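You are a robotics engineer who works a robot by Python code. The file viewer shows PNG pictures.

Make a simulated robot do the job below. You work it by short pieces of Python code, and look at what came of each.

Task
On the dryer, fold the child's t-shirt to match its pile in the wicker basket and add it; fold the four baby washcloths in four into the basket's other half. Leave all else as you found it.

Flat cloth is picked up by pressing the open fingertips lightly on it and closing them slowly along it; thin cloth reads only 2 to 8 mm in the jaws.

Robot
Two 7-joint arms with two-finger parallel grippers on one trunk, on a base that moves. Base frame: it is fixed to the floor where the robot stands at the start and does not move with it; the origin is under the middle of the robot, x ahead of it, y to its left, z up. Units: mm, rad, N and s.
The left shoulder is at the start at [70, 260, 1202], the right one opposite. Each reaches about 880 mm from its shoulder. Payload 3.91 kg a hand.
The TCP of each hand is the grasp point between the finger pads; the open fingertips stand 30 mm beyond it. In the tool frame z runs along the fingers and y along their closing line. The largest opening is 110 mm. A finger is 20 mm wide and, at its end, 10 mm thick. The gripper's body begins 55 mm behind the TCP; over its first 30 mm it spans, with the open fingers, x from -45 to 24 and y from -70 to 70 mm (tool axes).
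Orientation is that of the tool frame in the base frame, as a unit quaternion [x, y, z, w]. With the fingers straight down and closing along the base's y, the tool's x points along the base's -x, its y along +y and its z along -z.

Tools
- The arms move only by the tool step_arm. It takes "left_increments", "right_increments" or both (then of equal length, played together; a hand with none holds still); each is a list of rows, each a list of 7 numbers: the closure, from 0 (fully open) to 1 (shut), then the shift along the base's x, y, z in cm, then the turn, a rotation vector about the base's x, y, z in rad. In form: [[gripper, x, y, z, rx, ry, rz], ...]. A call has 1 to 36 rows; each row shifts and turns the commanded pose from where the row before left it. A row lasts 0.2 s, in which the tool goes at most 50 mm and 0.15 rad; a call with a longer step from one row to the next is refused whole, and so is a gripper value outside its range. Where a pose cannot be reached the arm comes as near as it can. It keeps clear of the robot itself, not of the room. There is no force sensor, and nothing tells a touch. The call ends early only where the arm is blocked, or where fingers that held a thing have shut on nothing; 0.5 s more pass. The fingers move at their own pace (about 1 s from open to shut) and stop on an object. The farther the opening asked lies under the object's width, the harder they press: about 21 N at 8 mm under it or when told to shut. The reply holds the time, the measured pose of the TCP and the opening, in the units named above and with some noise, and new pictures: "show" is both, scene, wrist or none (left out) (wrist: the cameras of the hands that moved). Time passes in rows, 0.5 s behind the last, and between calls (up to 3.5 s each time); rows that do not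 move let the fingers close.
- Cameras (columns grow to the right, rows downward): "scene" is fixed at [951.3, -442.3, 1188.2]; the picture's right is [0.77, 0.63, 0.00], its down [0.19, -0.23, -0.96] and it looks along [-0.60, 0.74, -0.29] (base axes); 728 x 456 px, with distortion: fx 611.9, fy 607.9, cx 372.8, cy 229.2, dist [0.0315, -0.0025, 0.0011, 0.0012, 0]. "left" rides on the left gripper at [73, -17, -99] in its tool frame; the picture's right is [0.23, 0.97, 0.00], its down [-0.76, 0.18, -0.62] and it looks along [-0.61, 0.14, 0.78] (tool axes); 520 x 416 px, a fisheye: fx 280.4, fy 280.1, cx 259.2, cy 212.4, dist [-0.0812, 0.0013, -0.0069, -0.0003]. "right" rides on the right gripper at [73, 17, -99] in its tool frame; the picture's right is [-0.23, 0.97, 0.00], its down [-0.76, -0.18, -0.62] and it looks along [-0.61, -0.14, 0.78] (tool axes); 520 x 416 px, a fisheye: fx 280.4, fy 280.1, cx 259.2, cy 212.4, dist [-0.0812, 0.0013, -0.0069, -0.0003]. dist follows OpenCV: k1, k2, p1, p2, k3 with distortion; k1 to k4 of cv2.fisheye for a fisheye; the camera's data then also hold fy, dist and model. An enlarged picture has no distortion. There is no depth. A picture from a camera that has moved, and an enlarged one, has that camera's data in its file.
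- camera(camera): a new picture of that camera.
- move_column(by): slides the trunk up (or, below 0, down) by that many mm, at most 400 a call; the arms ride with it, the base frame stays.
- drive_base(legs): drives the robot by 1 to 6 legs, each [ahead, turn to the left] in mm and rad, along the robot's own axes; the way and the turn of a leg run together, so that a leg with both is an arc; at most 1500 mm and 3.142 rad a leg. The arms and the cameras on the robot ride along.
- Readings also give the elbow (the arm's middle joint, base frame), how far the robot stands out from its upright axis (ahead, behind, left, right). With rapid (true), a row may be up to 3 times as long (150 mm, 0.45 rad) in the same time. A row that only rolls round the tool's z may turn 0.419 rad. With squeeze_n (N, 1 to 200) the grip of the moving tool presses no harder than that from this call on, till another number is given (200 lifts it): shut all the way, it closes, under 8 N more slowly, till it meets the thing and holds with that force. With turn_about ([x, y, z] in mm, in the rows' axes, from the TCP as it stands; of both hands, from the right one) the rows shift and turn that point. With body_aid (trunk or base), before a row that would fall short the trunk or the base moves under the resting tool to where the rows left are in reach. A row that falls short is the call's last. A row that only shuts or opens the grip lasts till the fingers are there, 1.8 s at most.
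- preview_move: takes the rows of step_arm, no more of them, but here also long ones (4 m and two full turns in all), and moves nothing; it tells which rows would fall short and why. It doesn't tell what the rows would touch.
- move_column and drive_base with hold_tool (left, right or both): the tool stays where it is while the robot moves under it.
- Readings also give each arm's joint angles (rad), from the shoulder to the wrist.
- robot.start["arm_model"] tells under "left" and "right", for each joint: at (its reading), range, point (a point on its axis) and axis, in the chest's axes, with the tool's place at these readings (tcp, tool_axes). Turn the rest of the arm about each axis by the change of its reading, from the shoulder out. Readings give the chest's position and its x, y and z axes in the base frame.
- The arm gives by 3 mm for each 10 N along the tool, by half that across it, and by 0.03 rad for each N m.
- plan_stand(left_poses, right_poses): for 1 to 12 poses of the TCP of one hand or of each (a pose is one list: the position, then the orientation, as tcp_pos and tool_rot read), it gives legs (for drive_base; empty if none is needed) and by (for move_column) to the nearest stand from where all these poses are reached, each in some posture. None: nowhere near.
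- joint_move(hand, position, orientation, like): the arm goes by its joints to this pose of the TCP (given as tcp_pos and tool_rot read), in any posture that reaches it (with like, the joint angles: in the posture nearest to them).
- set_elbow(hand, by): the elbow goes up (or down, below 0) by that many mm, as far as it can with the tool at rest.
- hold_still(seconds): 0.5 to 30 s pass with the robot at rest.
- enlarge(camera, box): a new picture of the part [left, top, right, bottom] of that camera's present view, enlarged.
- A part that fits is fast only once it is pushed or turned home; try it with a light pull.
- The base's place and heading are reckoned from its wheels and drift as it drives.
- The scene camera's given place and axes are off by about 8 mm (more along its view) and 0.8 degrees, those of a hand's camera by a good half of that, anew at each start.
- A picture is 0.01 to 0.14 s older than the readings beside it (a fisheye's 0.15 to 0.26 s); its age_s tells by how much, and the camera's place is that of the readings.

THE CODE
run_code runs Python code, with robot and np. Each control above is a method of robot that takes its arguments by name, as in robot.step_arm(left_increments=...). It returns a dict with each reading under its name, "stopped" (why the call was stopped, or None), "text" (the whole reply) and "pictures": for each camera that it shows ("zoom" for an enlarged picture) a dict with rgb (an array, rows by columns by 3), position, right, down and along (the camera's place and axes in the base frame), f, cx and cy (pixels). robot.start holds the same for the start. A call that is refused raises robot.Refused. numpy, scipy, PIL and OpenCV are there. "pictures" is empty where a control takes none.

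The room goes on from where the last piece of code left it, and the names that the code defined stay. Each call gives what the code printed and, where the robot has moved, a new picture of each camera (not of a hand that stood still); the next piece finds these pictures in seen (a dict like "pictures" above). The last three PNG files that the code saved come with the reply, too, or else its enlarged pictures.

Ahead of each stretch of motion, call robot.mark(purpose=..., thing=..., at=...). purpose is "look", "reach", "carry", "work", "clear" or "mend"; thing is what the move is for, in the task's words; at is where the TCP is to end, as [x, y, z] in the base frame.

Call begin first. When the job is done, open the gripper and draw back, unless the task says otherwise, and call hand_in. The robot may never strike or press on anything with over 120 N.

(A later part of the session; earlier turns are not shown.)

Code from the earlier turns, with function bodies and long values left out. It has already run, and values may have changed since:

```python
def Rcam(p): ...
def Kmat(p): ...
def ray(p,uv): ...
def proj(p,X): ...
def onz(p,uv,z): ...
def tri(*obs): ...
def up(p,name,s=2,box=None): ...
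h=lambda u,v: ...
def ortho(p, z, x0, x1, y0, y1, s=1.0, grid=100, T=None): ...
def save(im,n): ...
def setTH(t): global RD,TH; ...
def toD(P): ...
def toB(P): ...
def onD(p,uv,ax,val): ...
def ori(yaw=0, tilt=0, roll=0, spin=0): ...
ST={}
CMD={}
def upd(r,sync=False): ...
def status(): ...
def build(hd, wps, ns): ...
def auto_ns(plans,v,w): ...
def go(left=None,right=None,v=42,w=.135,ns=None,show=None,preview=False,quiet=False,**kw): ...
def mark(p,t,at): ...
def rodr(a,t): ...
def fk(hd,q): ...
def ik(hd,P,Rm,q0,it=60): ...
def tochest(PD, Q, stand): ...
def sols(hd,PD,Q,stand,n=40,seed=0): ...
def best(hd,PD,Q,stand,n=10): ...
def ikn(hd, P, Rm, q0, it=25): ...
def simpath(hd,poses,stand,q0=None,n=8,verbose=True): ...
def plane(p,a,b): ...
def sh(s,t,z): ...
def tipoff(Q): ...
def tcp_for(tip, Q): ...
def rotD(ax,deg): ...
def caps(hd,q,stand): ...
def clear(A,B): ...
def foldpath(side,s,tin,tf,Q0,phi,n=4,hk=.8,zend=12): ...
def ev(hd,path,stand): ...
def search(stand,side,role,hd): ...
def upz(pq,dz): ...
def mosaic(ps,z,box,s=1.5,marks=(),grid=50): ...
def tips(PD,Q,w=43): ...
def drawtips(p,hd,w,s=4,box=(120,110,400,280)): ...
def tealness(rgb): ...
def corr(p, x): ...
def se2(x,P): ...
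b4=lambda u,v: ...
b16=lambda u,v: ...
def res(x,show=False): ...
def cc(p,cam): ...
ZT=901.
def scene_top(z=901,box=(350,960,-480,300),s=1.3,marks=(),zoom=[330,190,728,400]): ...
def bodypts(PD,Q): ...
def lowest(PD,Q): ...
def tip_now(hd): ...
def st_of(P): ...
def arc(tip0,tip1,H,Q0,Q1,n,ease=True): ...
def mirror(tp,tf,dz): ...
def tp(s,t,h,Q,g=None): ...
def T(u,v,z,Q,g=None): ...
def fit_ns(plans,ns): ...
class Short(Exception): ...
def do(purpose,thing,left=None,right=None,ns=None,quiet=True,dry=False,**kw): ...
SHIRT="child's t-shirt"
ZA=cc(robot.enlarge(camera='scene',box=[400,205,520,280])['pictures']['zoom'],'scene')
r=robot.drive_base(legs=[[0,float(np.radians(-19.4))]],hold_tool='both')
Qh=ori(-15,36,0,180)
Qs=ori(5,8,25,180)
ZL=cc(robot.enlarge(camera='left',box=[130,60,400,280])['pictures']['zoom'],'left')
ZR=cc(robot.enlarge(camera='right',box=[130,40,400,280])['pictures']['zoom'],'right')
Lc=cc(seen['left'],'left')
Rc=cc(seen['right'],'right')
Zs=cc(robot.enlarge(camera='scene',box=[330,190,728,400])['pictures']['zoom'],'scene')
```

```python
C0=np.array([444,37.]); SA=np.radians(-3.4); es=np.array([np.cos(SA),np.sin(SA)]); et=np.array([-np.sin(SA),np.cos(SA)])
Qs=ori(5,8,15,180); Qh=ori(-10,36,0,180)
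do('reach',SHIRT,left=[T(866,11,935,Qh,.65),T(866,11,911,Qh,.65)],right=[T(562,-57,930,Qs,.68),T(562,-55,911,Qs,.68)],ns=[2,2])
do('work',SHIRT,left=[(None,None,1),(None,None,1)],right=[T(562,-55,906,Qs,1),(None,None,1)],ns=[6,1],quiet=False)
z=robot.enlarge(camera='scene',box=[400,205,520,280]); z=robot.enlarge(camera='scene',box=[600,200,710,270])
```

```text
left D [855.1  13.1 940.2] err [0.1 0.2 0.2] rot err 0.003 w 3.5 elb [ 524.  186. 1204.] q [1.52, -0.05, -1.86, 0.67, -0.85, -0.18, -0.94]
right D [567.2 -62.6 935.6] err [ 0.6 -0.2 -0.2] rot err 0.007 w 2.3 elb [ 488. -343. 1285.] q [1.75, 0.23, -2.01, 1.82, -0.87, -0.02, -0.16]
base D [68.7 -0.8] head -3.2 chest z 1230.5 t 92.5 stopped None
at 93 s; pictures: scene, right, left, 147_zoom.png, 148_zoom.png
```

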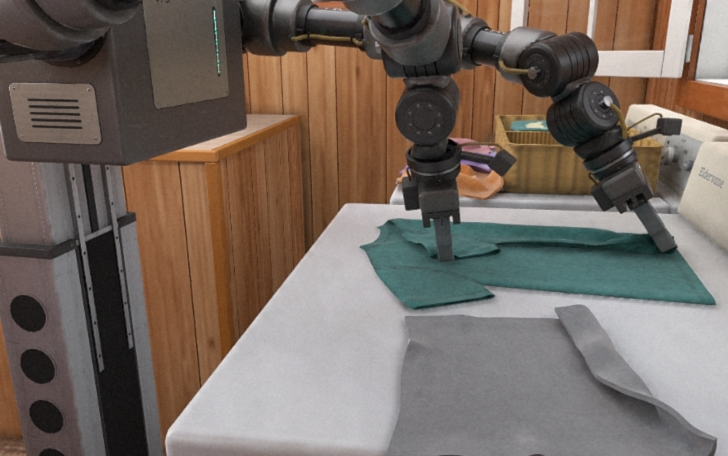

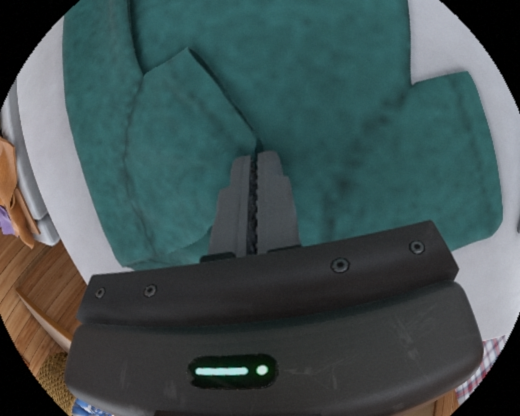

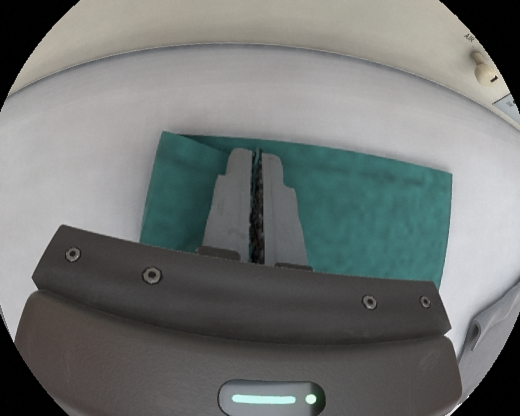

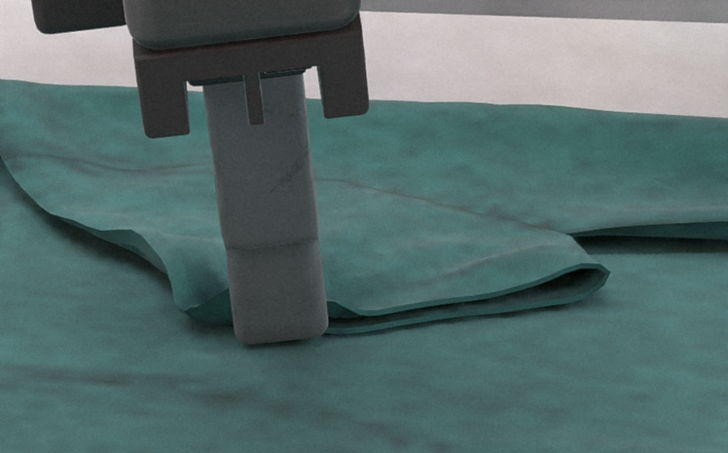

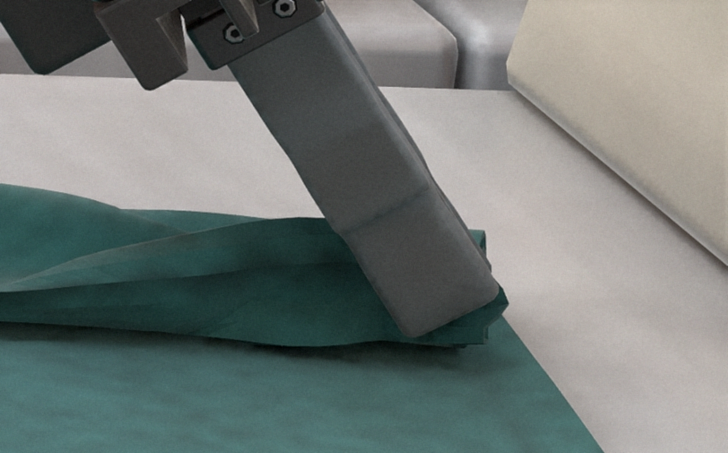

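```python
tH,tS=tip_now('left'),tip_now('right'); print(st_of(tH),st_of(tS))
Qs2=ori(5,8,42,180)
AH=arc(tH,sh(423,132,ZT+16),42,Qh,Qh,14); AS=arc(tS,sh(123,222,ZT+48),110,Qs,Qs2,14); print(min(lowest(*a) for a in AS[3:]))
do('mend',SHIRT,left=AH,right=AS,ns=[1]*14,quiet=False)
p,im=scene_top(); save(p['rgb'],'a.png'); save(im,'b.png')
```

```text
(np.float64(422.799173096805), np.float64(-0.92694587696206)) (np.float64(123.24848606399323), np.float64(-84.83991208702294))
960.0198583791044
left D [863.4 145.2 946.9] err [ 0.4 -0.5  0.9] rot err 0.005 w 3.5 elb [ 528.  309. 1220.] q [1.57, 0.27, -1.88, 0.96, -0.8, -0.18, -0.98]
right D [586.4 230.7 972.2] err [-0.1 -1.1  0. ] rot err 0.005 w 2.3 elb [ 489. -164. 1224.] q [1.58, -0.24, -1.85, 1.2, -0.56, 0.15, -0.21]
base D [68.7 -0.8] head -3.2 chest z 1230.7 t 96.5 stopped None
at 97 s; pictures: scene, right, left, a.png, b.png
```

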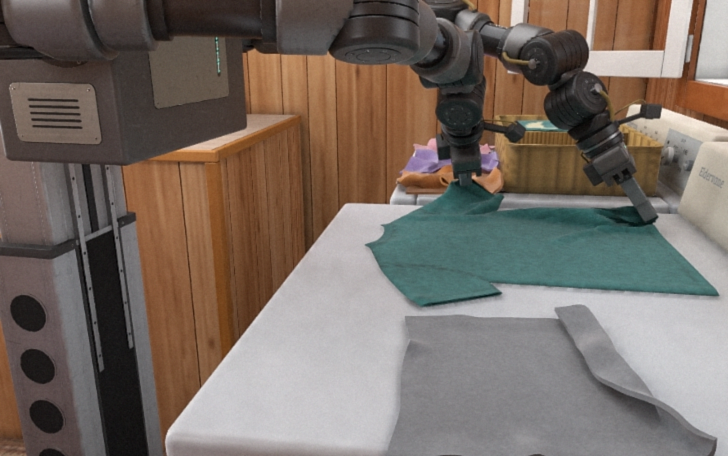

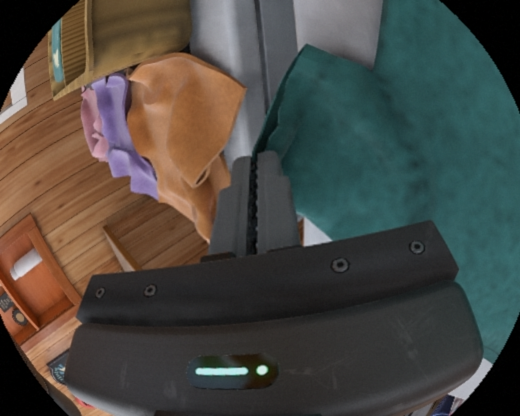

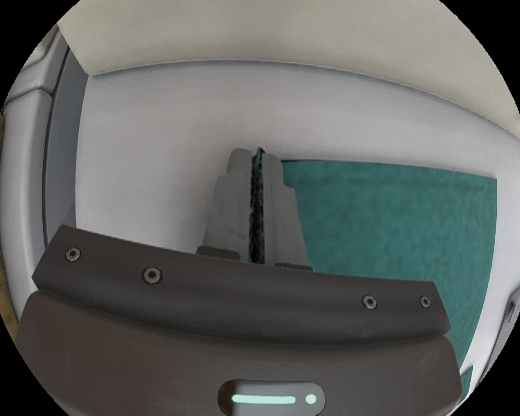

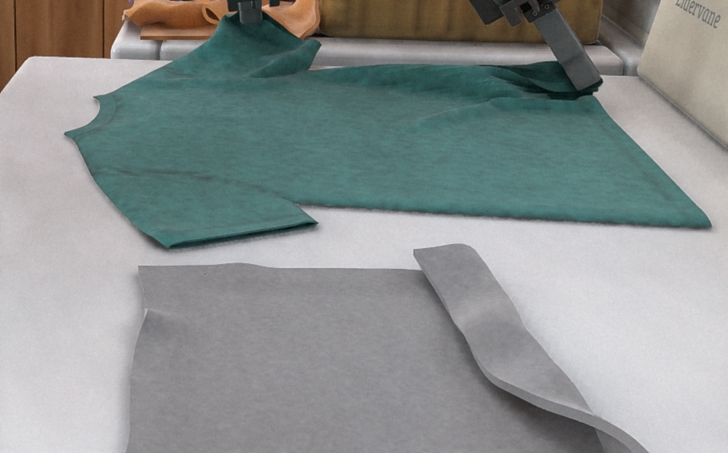

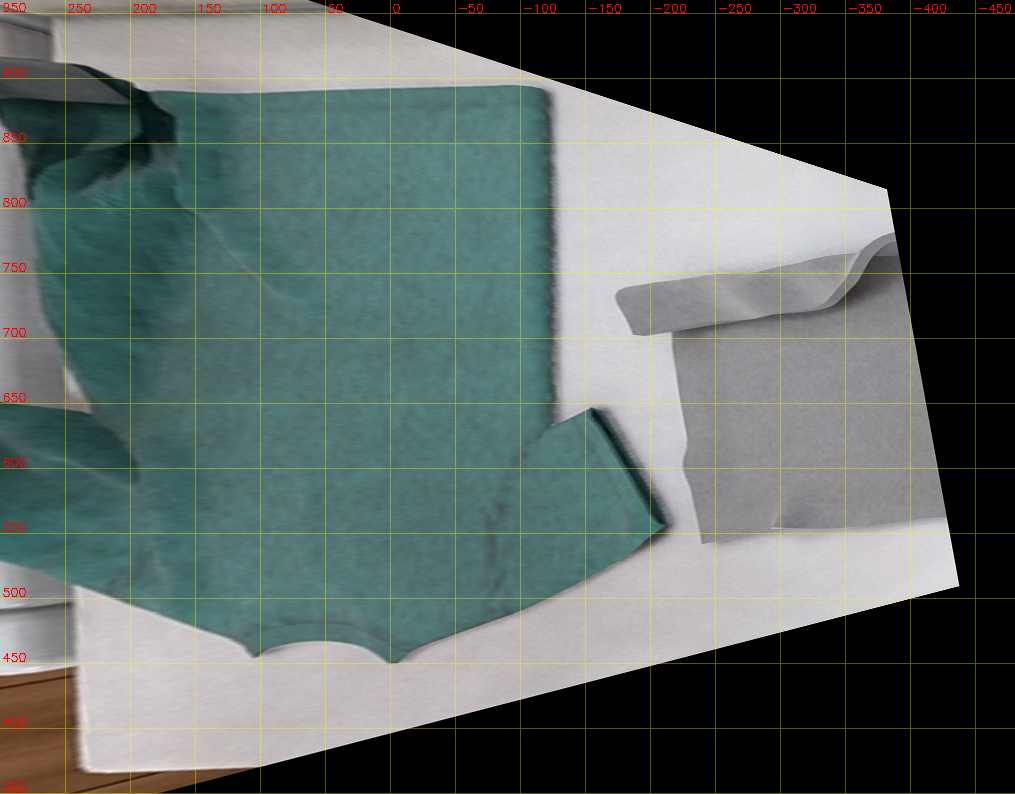

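```python
Lc=cc(seen['left'],'left'); print(toD(onz(Lc,[(497,179)],902)))
C0=np.array([448,48.]); SA=np.radians(-1.3); es=np.array([np.cos(SA),np.sin(SA)]); et=np.array([-np.sin(SA),np.cos(SA)])
tH,tS=tip_now('left'),tip_now('right'); print(st_of(tH),st_of(tS))
sS=st_of(tS)[0]; sH=st_of(tH)[0]
Qs3=ori(5,8,45,180); Qh2=rotD([1,0,0],12)*Qh; Qh1=rotD([1,0,0],6)*Qh
WR=[tp(sS,165,88,Qs2),tp(sS,100,112,Qs2),tp(sS-3,35,100,Qs3),tp(sS-6,-15,66,Qs3),tp(sS-8,-40,26,Qs3)]
WL=[tp(sH,102,26,Qh),tp(sH,88,33,Qh),tp(sH,72,32,Qh1),tp(sH,58,24,Qh2),tp(sH,52,14,Qh2)]
do('work',SHIRT,left=WL,right=WR,ns=[2,2,3,3,3],quiet=False)
Lc=cc(robot.camera(camera='left')['pictures']['left'],'left'); Rc=cc(robot.camera(camera='right')['pictures']['right'],'right')
p,im=scene_top(); save(p['rgb'],'a.png'); save(mosaic([Lc,Rc],908,(420,940,-220,200),1.6,[sh(s,91,0) for s in range(20,450,30)]),'b.png')
```

```text
[[ 893.5 -125.8  902. ]]
(np.float64(423.8034703496476), np.float64(105.32314115906874)) (np.float64(127.30288599964031), np.float64(206.25580921111472))
left D [862.2  85.4 944.2] err [ 0.4 -0.9  0.5] rot err 0.005 w 3.5 elb [ 528.  204. 1218.] q [1.56, -0.0, -1.96, 0.69, -0.94, -0.21, -1.0]
right D [573.8 -16.7 949.3] err [ 0.6 -1.3  0.2] rot err 0.004 w 2.3 elb [ 471. -410. 1214.] q [1.54, 0.42, -1.89, 1.77, -0.47, 0.1, -0.43]
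base D [68.7 -0.8] head -3.2 chest z 1234.2 t 99.6 stopped None
at 100 s; pictures: scene, right, left, a.png, b.png
```

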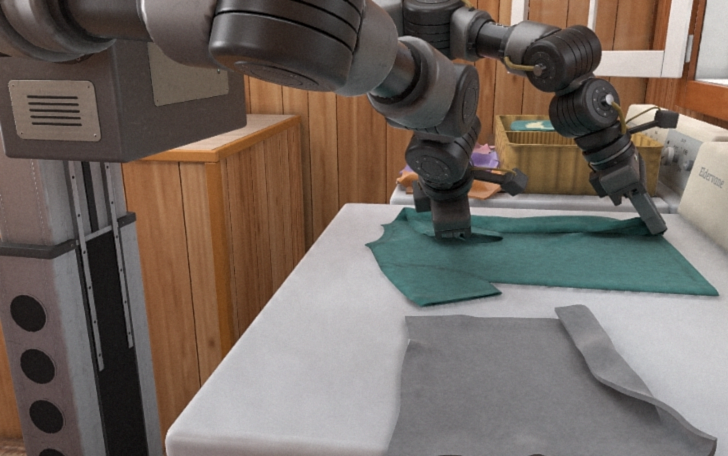

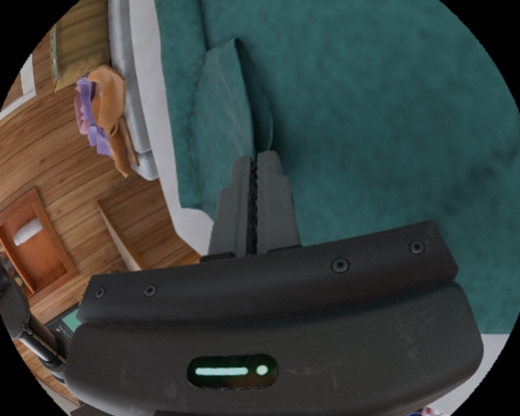

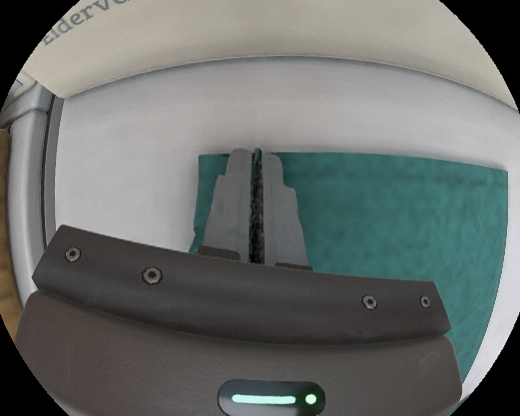

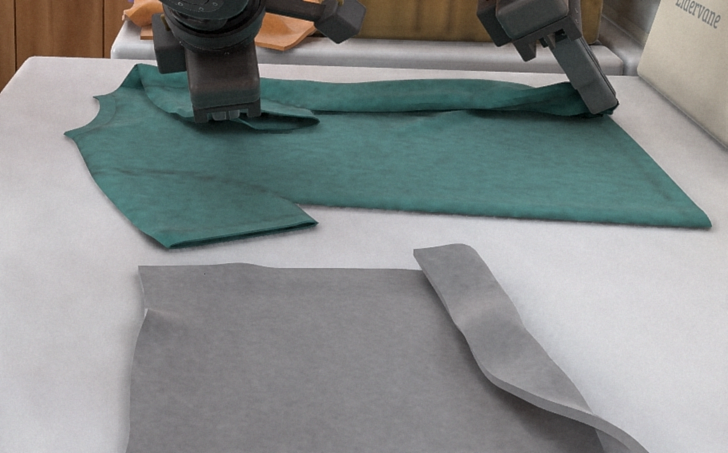

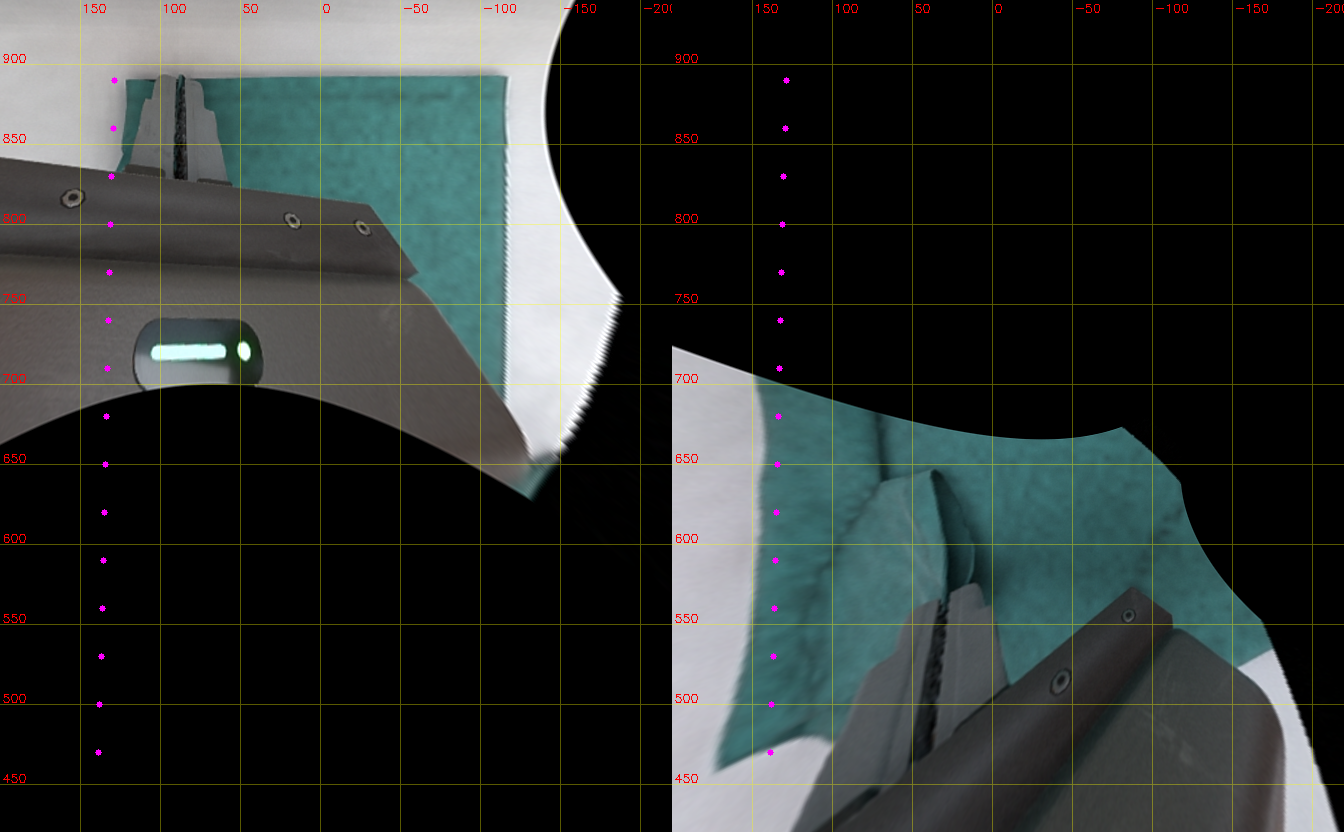

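```python
do('work',SHIRT,left=[tp(sH,49,11,Qh2)],right=[tp(sS-8,-45,17,Qs3)],ns=[2])
do('clear',SHIRT,left=[tp(sH,44,12,Qh2,.76),tp(sH-10,25,70,Qh,.72),T(800,50,1060,ori(-15,45,0,180),.72)],right=[tp(sS-8,-49,20,Qs3,.78),tp(sS-6,-85,75,ori(5,10,34,180),.72),T(560,-110,1040,ori(5,14,18,180),.72)],ns=[3,3,3],quiet=False)
Lc=cc(robot.camera(camera='left')['pictures']['left'],'left'); Rc=cc(robot.camera(camera='right')['pictures']['right'],'right')
p,im=scene_top(); save(p['rgb'],'a.png'); save(mosaic([Lc,Rc],906,(420,940,-240,200),1.6,[sh(s,91,0) for s in range(20,450,30)]),'b.png')
```

```text
left D [ 784.    54.3 1087.9] err [-0.9  0.3  1. ] rot err 0.005 w 29.6 elb [ 520.  323. 1302.] q [1.77, 0.31, -1.73, 1.49, -1.04, -0.44, -0.66]
right D [ 560.2 -119.4 1069.6] err [-1.5 -0.3 -0. ] rot err 0.005 w 30.4 elb [ 434. -423. 1378.] q [2.03, 0.46, -1.94, 2.05, -0.9, 0.09, -0.12]
base D [68.7 -0.8] head -3.2 chest z 1231.5 t 104.3 stopped None
at 104 s; pictures: scene, right, left, a.png, b.png
```

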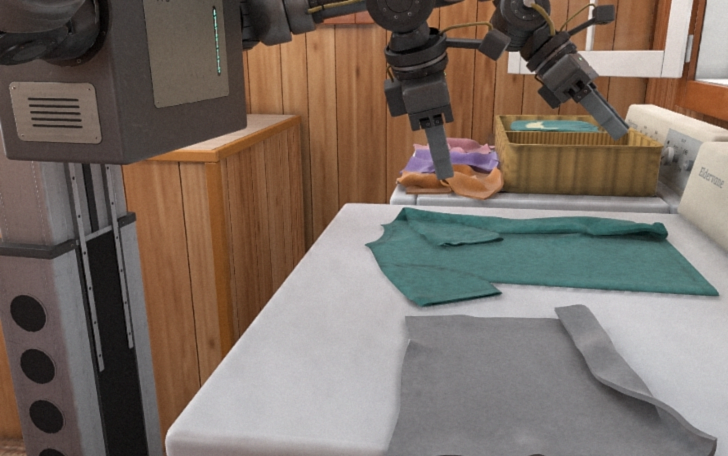

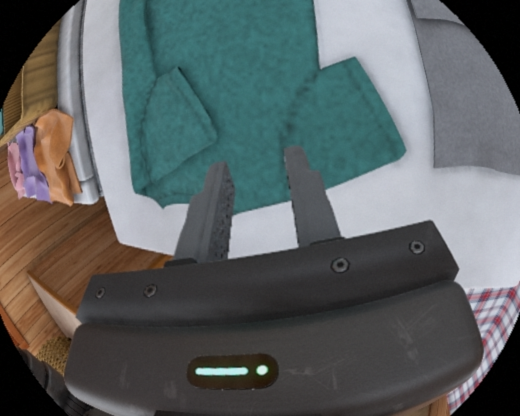

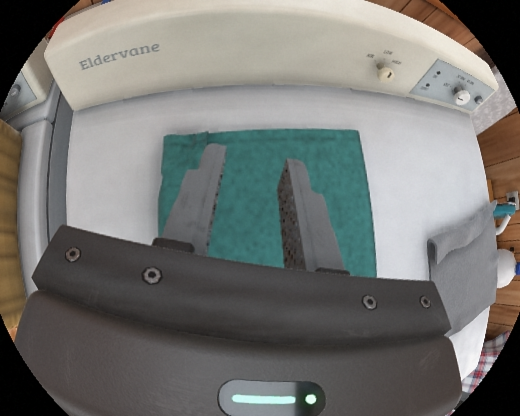

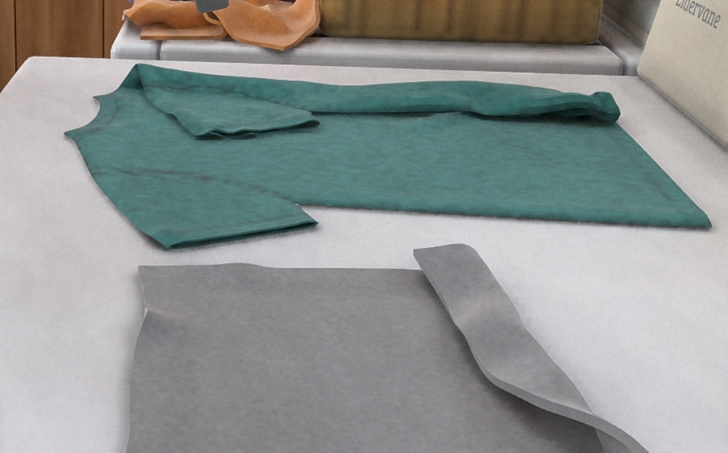

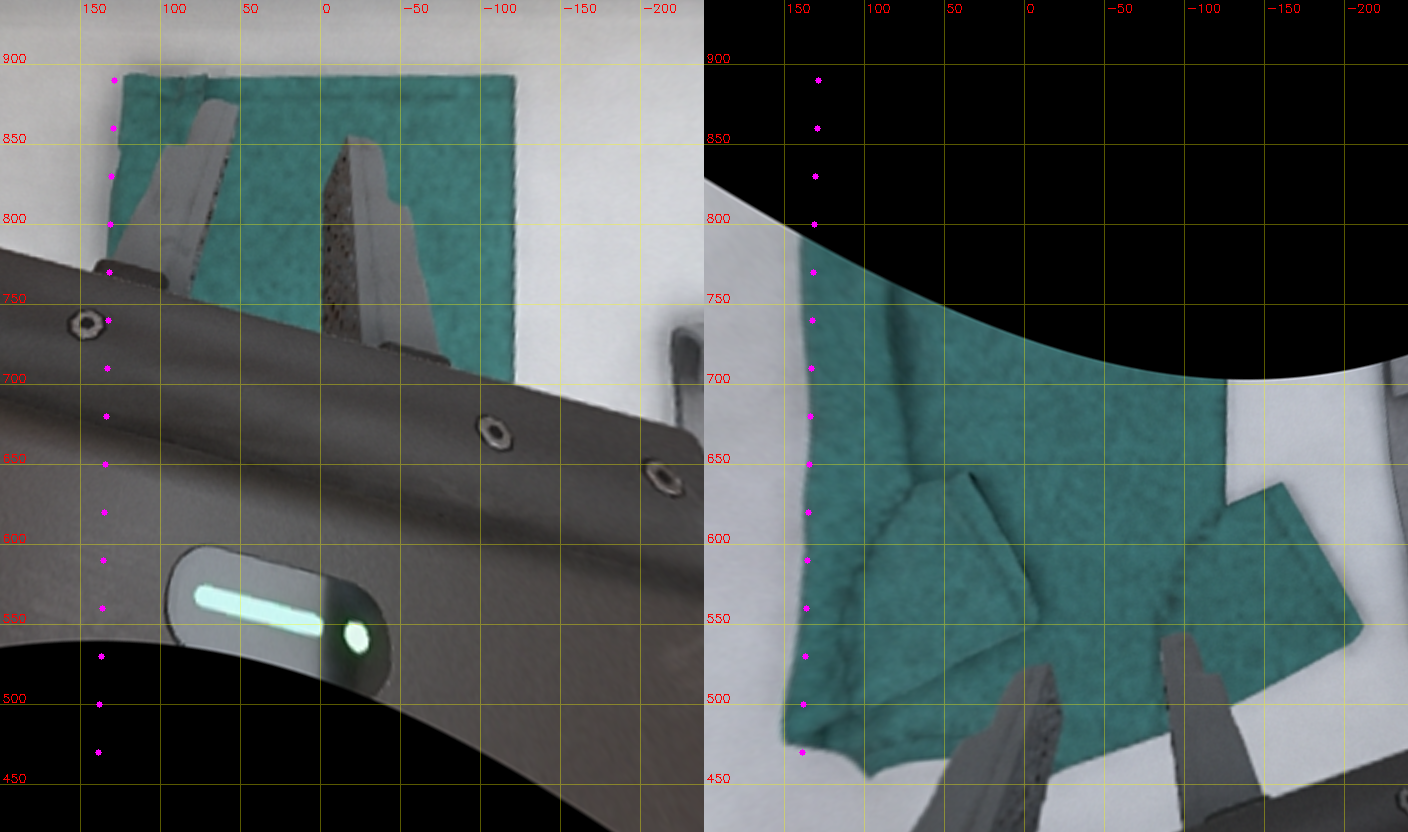

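```python
for h0,h1 in ((-17,2),(-14,0)):
    Qh=ori(-12,35,6,180); Qs=ori(0,6,6,180); Qh1=rotD([1,0,0],-18)*Qh; Qh2=rotD([1,0,0],-38)*Qh
    print(h0,h1)
    a=simpath('left',[T(870,-115,960,Qh)[:2],T(870,-115,901,Qh)[:2],T(870,-62,940,Qh1)[:2]],(68,0,h0,1231))
    b=simpath('right',[T(553,-197,960,Qs)[:2],T(553,-197,901,Qs)[:2],T(555,-70,1010,Qs)[:2]],(68,0,h0,1231))
    a2=simpath('left',[T(870,-62,940,Qh1)[:2],T(870,-5,915,Qh2)[:2]],(68,0,h1,1231),q0=a[-1][0])
    b2=simpath('right',[T(555,-70,1010,Qs)[:2],T(558,78,920,ori(0,6,-5,180))[:2]],(68,0,h1,1231),q0=b[-1][0])
    print([round(clear(caps('left',x[0],(68,0,h0,1231)),caps('right',y[0],(68,0,h0,1231)))) for x,y in zip(a,b)],[round(clear(caps('left',x[0],(68,0,h1,1231)),caps('right',y[0],(68,0,h1,1231)))) for x,y in zip(a2,b2)], lowest(*T(870,-5,915,Qh2)[:2]))
```

```text
-17 2
   left [ 859. -116.  989.] worst 0.000 end 0.000 margin 0.33 [ 1.6 -0.1 -1.9  0.6 -1.1 -0.2 -0.8] [ 553.   65. 1236.]
   left [ 859. -116.  930.] worst 0.000 end 0.000 margin 0.30 [ 1.5 -0.1 -1.9  0.5 -1.  -0.3 -0.9] [ 547.   56. 1194.]
   left [859. -54. 968.] worst 0.000 end 0.000 margin 0.39 [ 1.5  0.4 -1.7  1.1 -0.8 -0.4 -0.7] [ 590.  220. 1213.]
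   right [ 558. -200.  991.] worst 0.000 end 0.000 margin 0.50 [ 1.9  0.1 -2.1  1.7 -1.   0.2 -0.3] [ 396. -402. 1345.]
   right [ 558. -200.  932.] worst 0.000 end 0.000 margin 0.46 [ 1.8  0.1 -2.1  1.7 -0.9  0.1 -0.3] [ 408. -399. 1304.]
   right [ 560.  -73. 1041.] worst 0.000 end 0.000 margin 0.28 [ 2.  -0.1 -1.9  1.6 -1.1  0.3 -0.1] [ 412. -300. 1365.]
   left [859. -54. 968.] worst 0.005 end 0.005 margin 0.00 [ 1.5 -0.4 -2.6  0.3 -0.4  0.4 -0.3] [ 475.  111. 1193.]
   left [859.  12. 938.] worst 0.001 end 0.000 margin 0.07 [ 1.5  0.  -2.   0.7 -0.3  0.1 -0.6] [ 505.  254. 1182.]
   right [ 560.  -73. 1041.] worst 0.000 end 0.000 margin 0.34 [ 2.   0.3 -2.   2.  -1.1  0.2  0.1] [ 490. -322. 1381.]
   right [563.  81. 951.] worst 0.000 end 0.000 margin 0.10 [ 1.9 -0.3 -2.1  1.4 -1.1  0.3  0.2] [ 486. -108. 1314.]
[95, 95, 80] [29, 21] 910.3703379105287
-14 0
   left [ 859. -116.  989.] worst 0.001 end 0.001 margin 0.14 [ 1.6 -0.3 -2.   0.2 -1.  -0.1 -0.9] [ 515.   25. 1219.]
   left [ 859. -116.  930.] worst 0.001 end 0.001 margin 0.10 [ 1.5 -0.3 -2.5  0.3 -0.8  0.2 -0.5] [ 509.   22. 1181.]
   left [859. -54. 968.] worst 0.000 end 0.000 margin 0.22 [ 1.6  0.2 -2.   1.1 -0.7 -0.2 -0.5] [ 577.  201. 1243.]
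   right [ 558. -200.  991.] worst 0.000 end 0.000 margin 0.49 [ 1.9  0.2 -2.1  1.8 -1.   0.2 -0.3] [ 407. -409. 1346.]
   right [ 558. -200.  932.] worst 0.000 end 0.000 margin 0.46 [ 1.8  0.2 -2.1  1.7 -0.9  0.1 -0.3] [ 420. -405. 1305.]
   right [ 560.  -73. 1041.] worst 0.000 end 0.000 margin 0.34 [ 2.  -0.1 -1.9  1.6 -1.1  0.3 -0.1] [ 424. -304. 1371.]
   left [859. -54. 968.] worst 0.001 end 0.001 margin 0.08 [ 1.5 -0.3 -2.2  0.3 -0.6  0.2 -0.6] [ 488.  117. 1201.]
   left [859.  12. 938.] worst 0.000 end 0.000 margin 0.17 [ 1.5  0.1 -1.9  0.8 -0.4  0.1 -0.7] [ 513.  268. 1177.]
   right [ 560.  -73. 1041.] worst 0.000 end 0.000 margin 0.38 [ 2.   0.2 -2.   1.9 -1.1  0.2  0.1] [ 482. -321. 1380.]
   right [563.  81. 951.] worst 0.000 end 0.000 margin 0.06 [ 1.8 -0.3 -2.1  1.4 -1.1  0.3  0.1] [ 476. -108. 1311.]
[92, 72, 69] [38, 27] 910.3703379105287
at 104 s; pictures: none, as the robot has not moved
```

```python
Qh=ori(-12,35,6,180); Qs=ori(0,6,6,180)
robot.mark(purpose='reach',thing=SHIRT,at=[float(x) for x in toB([859,-116,930])])
r=robot.drive_base(legs=[[0,float(np.radians(-14))]]); upd(r,True); status()
do('reach',SHIRT,left=[T(872,-115,945,Qh,.73)],right=[T(553,-197,950,Qs,.71)],ns=[5],quiet=False)
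Lc=cc(robot.camera(camera='left')['pictures']['left'],'left'); Rc=cc(robot.camera(camera='right')['pictures']['right'],'right')
def tipsC(hd,w=None):
    P,Q,g=CMD[hd]; y=toD(Q.apply([0,1,0])); c=tip_now(hd); w=110*(1-g) if w is None else w
    return [c+y*w/2,c-y*w/2]
save(mosaic([Lc,Rc],902,(480,940,-260,160),1.8,tipsC('left')+tipsC('right')),'a.png')
```

```text
left D [ 774.4 -123.8 1088.8] err [0. 0. 0.] rot err 0.000 w 29.6 elb [ 585.  202. 1302.] q [1.78, 0.31, -1.72, 1.49, -1.04, -0.44, -0.66]
right D [ 515.5 -237.5 1069.8] err [0. 0. 0.] rot err 0.000 w 30.4 elb [ 319. -499. 1378.] q [2.03, 0.46, -1.94, 2.05, -0.9, 0.09, -0.12]
base D [66.  -0.9] head -17.3 chest z 1231.6 t 106.0 stopped None
left D [ 863.2 -115.9  971.8] err [ 2.2  0.  -2.2] rot err 0.004 w 29.6 elb [ 553.   60. 1223.] q [1.57, -0.08, -1.86, 0.52, -1.04, -0.23, -0.82]
right D [ 560.5 -199.9  978.9] err [ 2.6  0.2 -1.6] rot err 0.004 w 30.4 elb [ 397. -401. 1333.] q [1.88, 0.14, -2.04, 1.69, -0.97, 0.19, -0.32]
base D [66.  -0.9] head -17.3 chest z 1231.6 t 108.2 stopped None
at 108 s; pictures: scene, right, left, a.png
```

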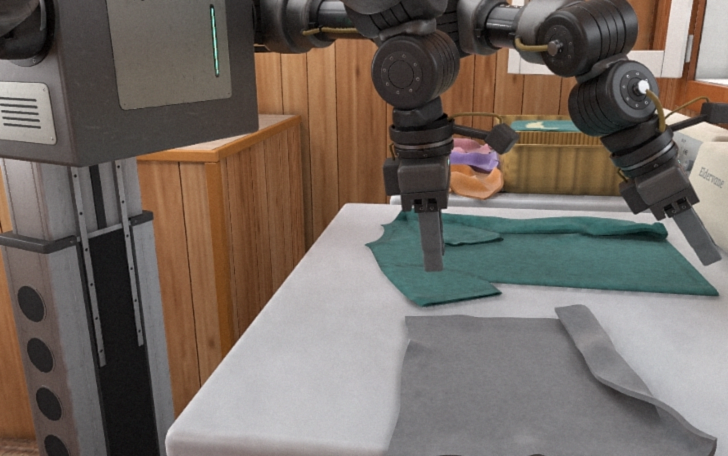

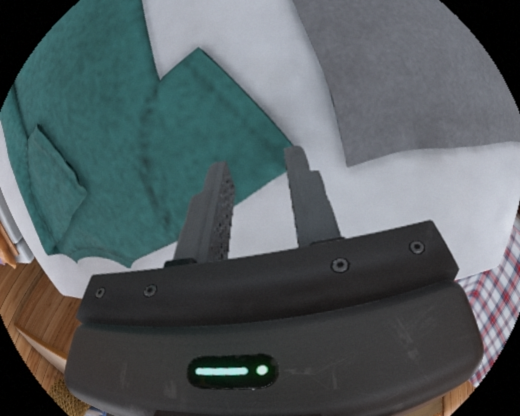

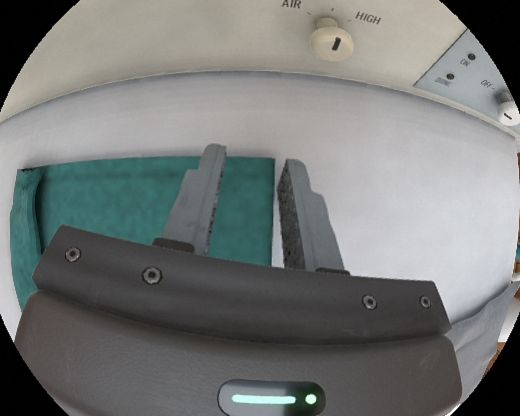

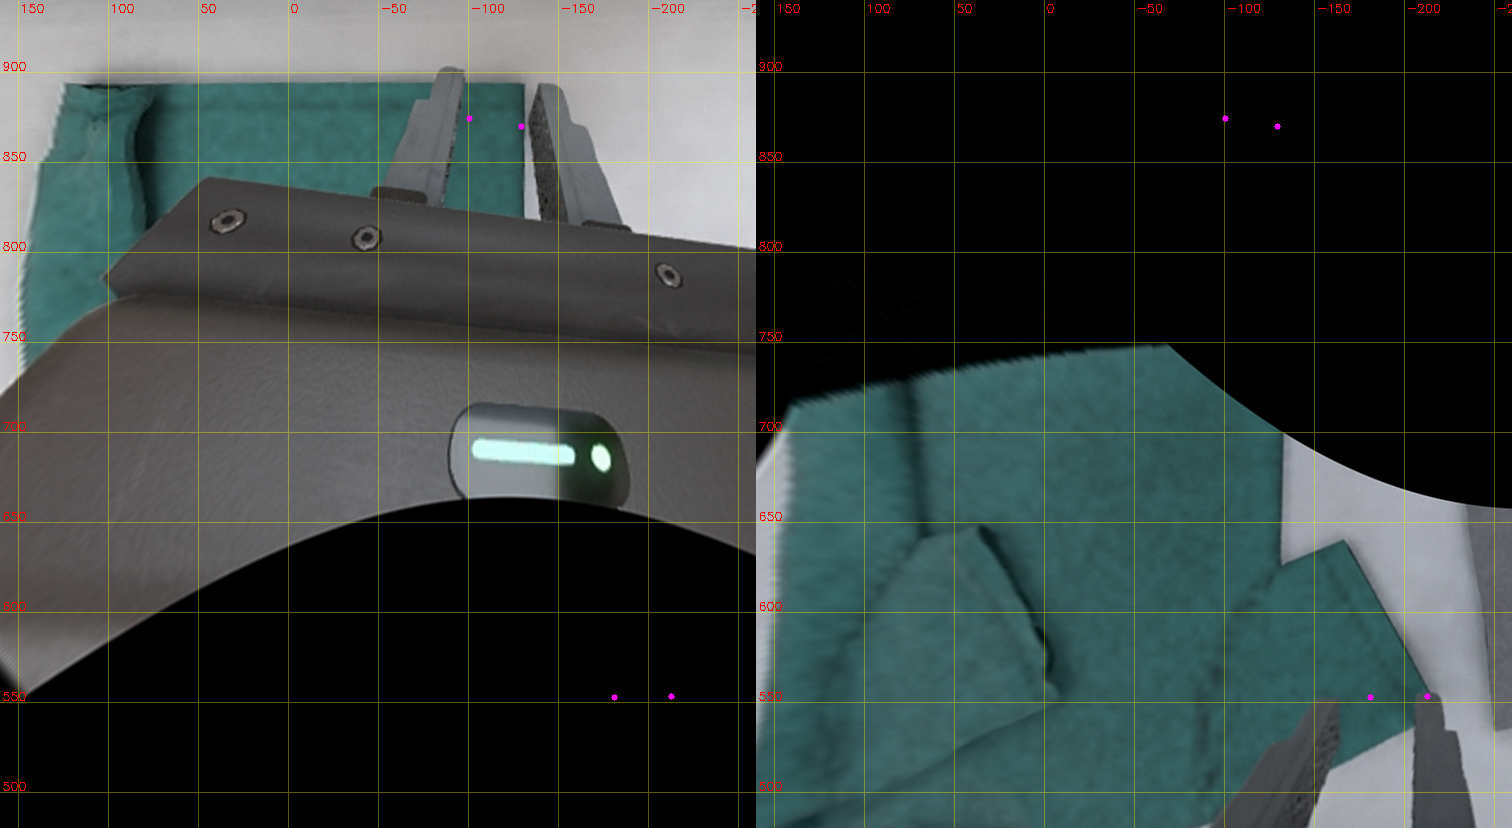

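```python
r=robot.camera(camera='scene'); print([k for k in r if k!='pictures'])
if 'left_tcp_pos' in r: upd(r,True)
else: upd({k:v for k,v in ST.items()},True)
C0=np.array([448,37.]); SA=np.radians(-.6); es=np.array([np.cos(SA),np.sin(SA)]); et=np.array([-np.sin(SA),np.cos(SA)])
do('reach',SHIRT,left=[T(875,-119,912,Qh,.73),T(875,-119,900,Qh,.73)],right=[T(552,-201,912,Qs,.71),T(552,-201,900,Qs,.71)],ns=[2,2],quiet=False)
```

```text
['stopped', 'text', 'taken']
left D [ 863.5 -119.8  932.4] err [-0.6  0.1  3.4] rot err 0.010 w 29.2 elb [ 538.   39. 1191.] q [1.49, -0.14, -1.9, 0.38, -0.96, -0.21, -0.87]
right D [ 556.4 -204.7  933.6] err [-0.5 -0.6  3.1] rot err 0.008 w 30.4 elb [ 403. -401. 1305.] q [1.81, 0.13, -2.1, 1.68, -0.92, 0.12, -0.33]
base D [66.  -0.9] head -17.3 chest z 1231.6 t 109.5 stopped None
at 110 s; pictures: scene, right, left
```

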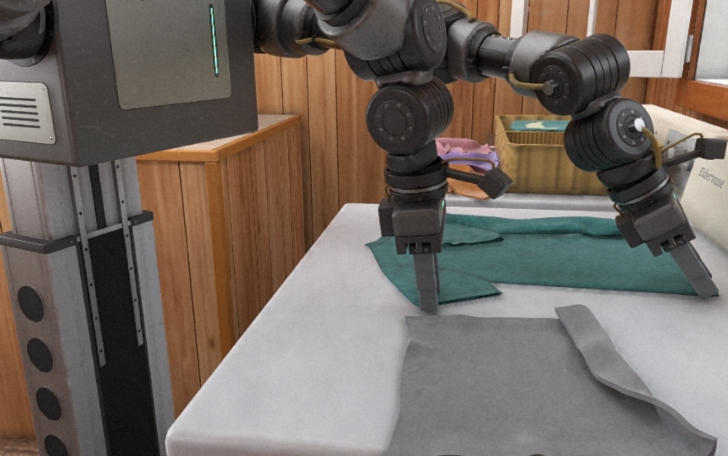

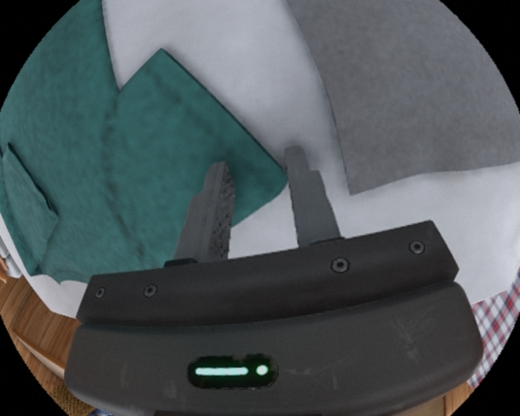

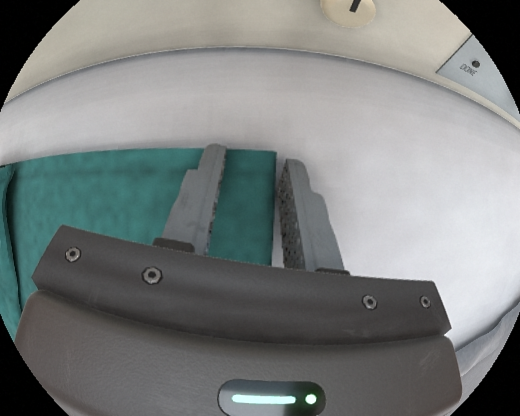

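```python
do('work',SHIRT,left=[T(876,-110,901,Qh,1),(None,None,1)],right=[T(552,-192,901,Qs,1),(None,None,1)],ns=[6,2],quiet=False)
z=robot.enlarge(camera='scene',box=[380,250,500,325]); z=robot.enlarge(camera='scene',box=[630,245,728,315])
```

```text
left D [ 864.9 -110.5  931.7] err [-0.2  0.3  1.7] rot err 0.005 w 5.1 elb [ 550.   59. 1195.] q [1.5, -0.08, -1.89, 0.48, -0.96, -0.25, -0.84]
right D [ 556.1 -195.4  933. ] err [-0.7 -0.2  1.5] rot err 0.010 w 2.0 elb [ 406. -395. 1304.] q [1.8, 0.11, -2.1, 1.68, -0.92, 0.11, -0.31]
base D [66.  -0.9] head -17.3 chest z 1231.4 t 116.6 stopped None
at 117 s; pictures: scene, right, left, 180_zoom.png, 181_zoom.png
```

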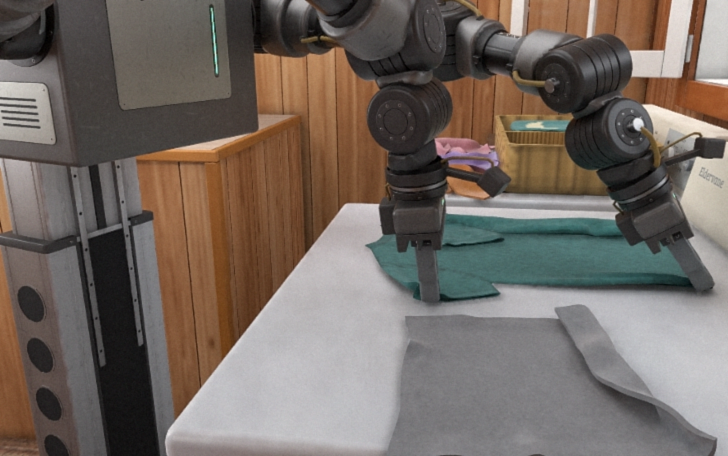

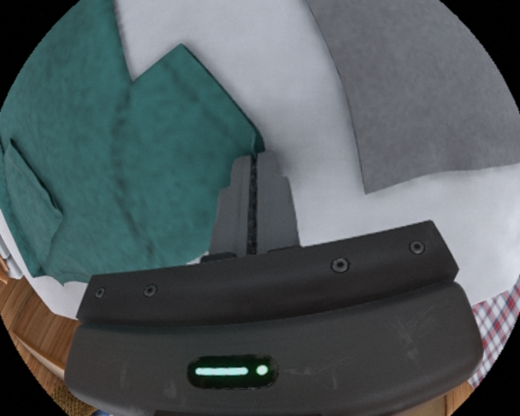

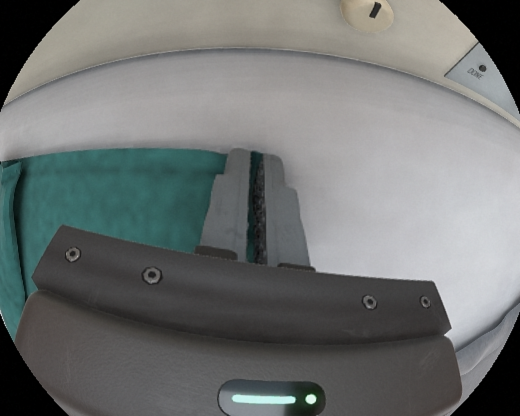

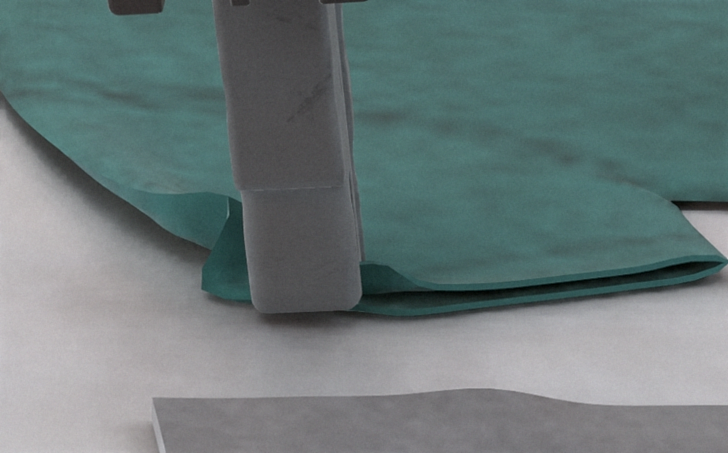

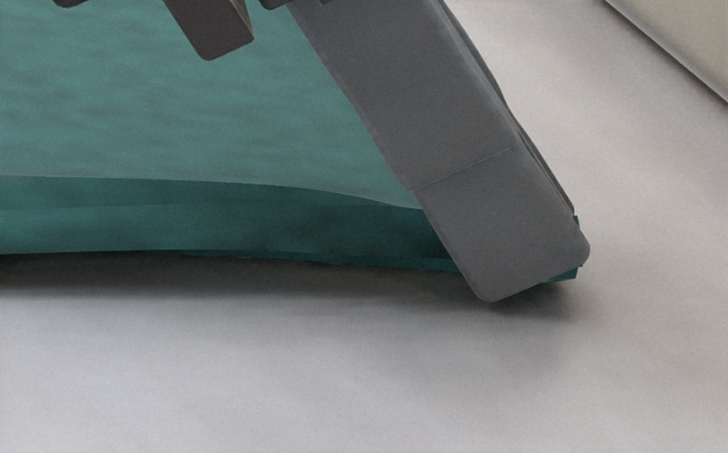

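```python
sH=st_of(tip_now('left'))[0]; sS=st_of(tip_now('right'))[0]; print(st_of(tip_now('left')),st_of(tip_now('right')))
rq=lambda Q,d: rotD([1,0,0],d)*Q
WL=[tp(sH,-138,14,rq(Qh,-3)),tp(sH,-118,32,rq(Qh,-10)),tp(sH,-92,40,rq(Qh,-18)),tp(sH,-72,37,rq(Qh,-24))]
WR=[tp(sS,-220,25,Qs),tp(sS,-185,70,Qs),tp(sS,-135,102,Qs),tp(sS,-88,112,Qs)]
do('work',SHIRT,left=WL,right=WR,ns=[2,2,2,2],quiet=False)
print(ST['left_width'],ST['right_width'])
z=robot.enlarge(camera='scene',box=[330,150,728,360])
```

```text
(np.float64(429.51588475352816), np.float64(-142.51001629497713)) (np.float64(106.392336176634), np.float64(-227.89837823661284))
left D [865.8 -27.3 965.6] err [0.1 1.2 0.7] rot err 0.005 w 4.7 elb [ 590.  262. 1206.] q [1.51, 0.47, -1.7, 1.21, -0.73, -0.33, -0.67]
right D [ 558.1  -54.6 1044.3] err [-0.2  0.6  0.8] rot err 0.004 w 2.0 elb [ 408. -282. 1371.] q [1.99, -0.17, -1.9, 1.54, -1.05, 0.33, -0.11]
base D [66.  -0.9] head -17.3 chest z 1231.3 t 118.7 stopped None
4.7 2.0
at 119 s; pictures: scene, right, left, 185_zoom.png
```

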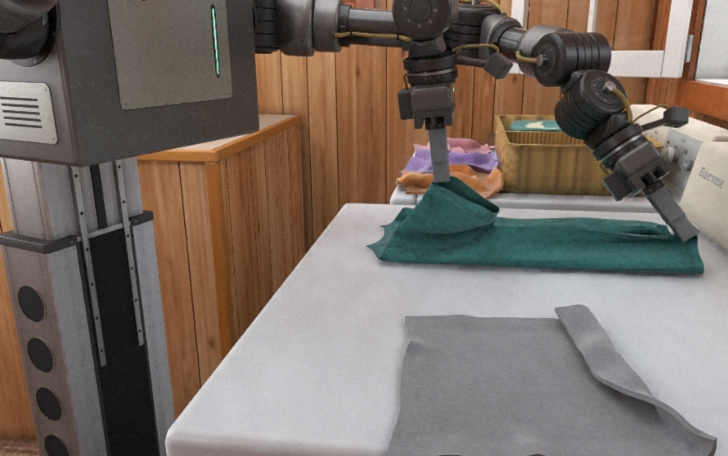

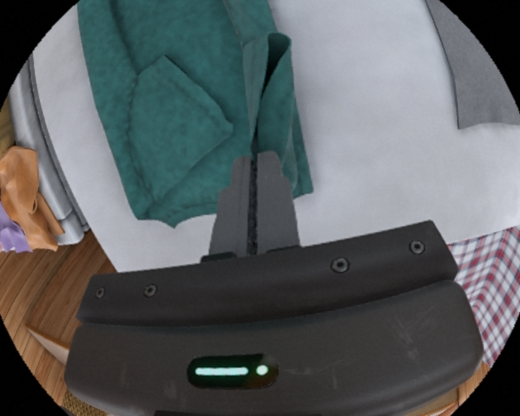

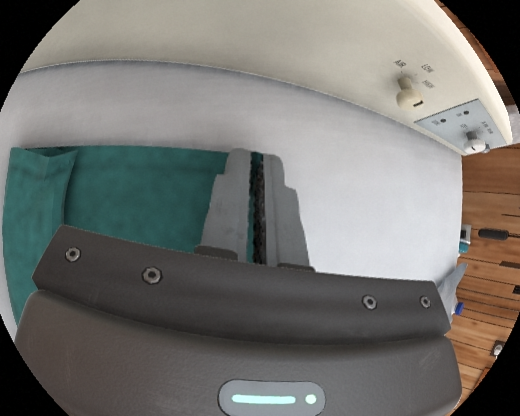

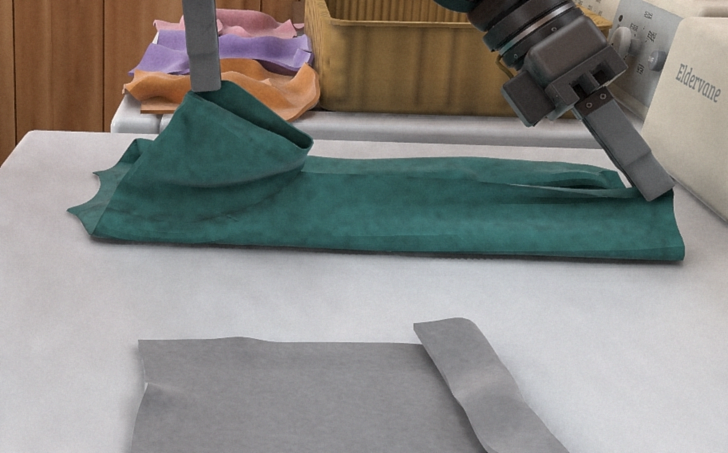

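```python
robot.mark(purpose='work',thing=SHIRT,at=[float(x) for x in CMD['right'][0]])
r=robot.drive_base(legs=[[0,float(np.radians(16.5))]],hold_tool='both'); upd(r,True); status(); print(r['text'][:200])
print(st_of(tip_now('left')),st_of(tip_now('right')))
Qs1=ori(0,6,2,180); Qs2=ori(0,6,-4,180)
WL=[tp(sH,-62,33,rq(Qh,-29)),tp(sH,-54,25,rq(Qh,-34)),tp(sH,-49,17,rq(Qh,-37))]
WR=[tp(sS+2,-35,100,Qs1),tp(sS+4,5,66,Qs2),tp(sS+5,27,28,Qs2)]
print([lowest(a,b) for a,b,_ in WL])
do('work',SHIRT,left=WL,right=WR,ns=[3,3,3],dry=True)
```

```text
left D [866.  -20.8 965.2] err [0. 0. 0.] rot err 0.000 w 4.7 elb [ 510.  187. 1198.] q [1.5, -0.11, -1.78, 0.55, -0.68, -0.01, -0.87]
right D [ 558.5  -51.6 1043.5] err [0. 0. 0.] rot err 0.000 w 2.0 elb [ 484. -302. 1377.] q [2.0, 0.18, -1.92, 1.89, -1.09, 0.2, 0.12]
base D [70.5  0.3] head -0.6 chest z 1231.1 t 122.0 stopped None
clock: 122.0
left_tcp_pos: [756.7, 421.6, 965.2]
left_tool_rot: [0.903, 0.235, 0.35, 0.086]
left_width: 4.7
left_joint angles: [1.497, -0.108, -1.777, 0.55, -0.677, -0.014, -0.866]
left_elbow: [345.0,
(np.float64(429.77046326096956), np.float64(-64.01249600378586)) (np.float64(106.64183637533449), np.float64(-84.30134782285256))
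[np.float64(944.0798184926093), np.float64(927.9153768696025), np.float64(915.0057279888966)]
9 every row is in reach
at 122 s; pictures: scene, left
```

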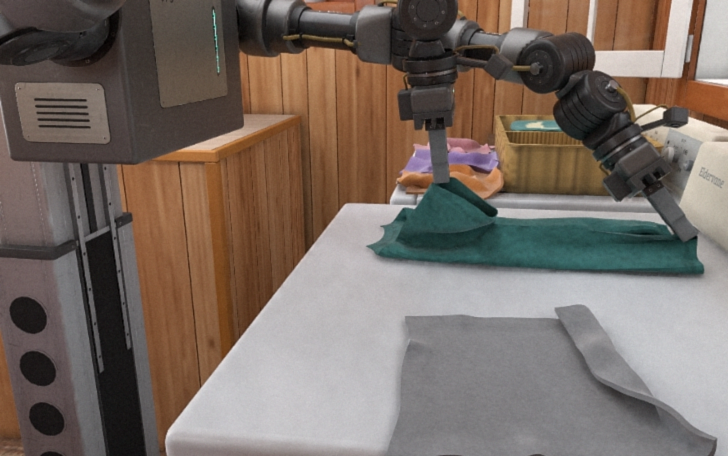

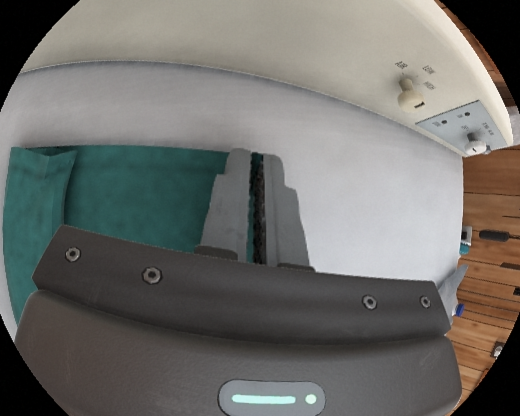

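```python
C0=np.array([448,39.3]); SA=np.radians(0.03); es=np.array([np.cos(SA),np.sin(SA)]); et=np.array([-np.sin(SA),np.cos(SA)])
WL=[tp(sH,-62,33,rq(Qh,-29)),tp(sH,-54,25,rq(Qh,-34)),tp(sH,-49,17,rq(Qh,-37))]
WR=[tp(sS+2,-35,100,Qs1),tp(sS+4,5,66,Qs2),tp(sS+5,27,28,Qs2)]
do('work',SHIRT,left=WL,right=WR,ns=[3,3,3],quiet=False)
Lc=cc(robot.camera(camera='left')['pictures']['left'],'left'); Rc=cc(robot.camera(camera='right')['pictures']['right'],'right')
p,im=scene_top(); save(p['rgb'],'a.png'); save(mosaic([Lc,Rc,p],906,(420,940,-120,200),1.6,[sh(s,t,0) for s in range(20,450,30) for t in(-91,91)]),'b.png')
```

```text
left D [866.4   8.3 941.9] err [-0.2  1.   0.2] rot err 0.008 w 4.7 elb [ 513.  260. 1162.] q [1.4, 0.09, -1.68, 0.74, -0.48, 0.02, -0.87]
right D [564.1  68.8 959.9] err [-0.1  0.4  0.3] rot err 0.002 w 2.0 elb [ 482. -128. 1314.] q [1.84, -0.29, -2.02, 1.41, -1.17, 0.25, 0.12]
base D [70.5  0.3] head -0.6 chest z 1231.1 t 125.2 stopped None
at 125 s; pictures: scene, right, left, a.png, b.png
```

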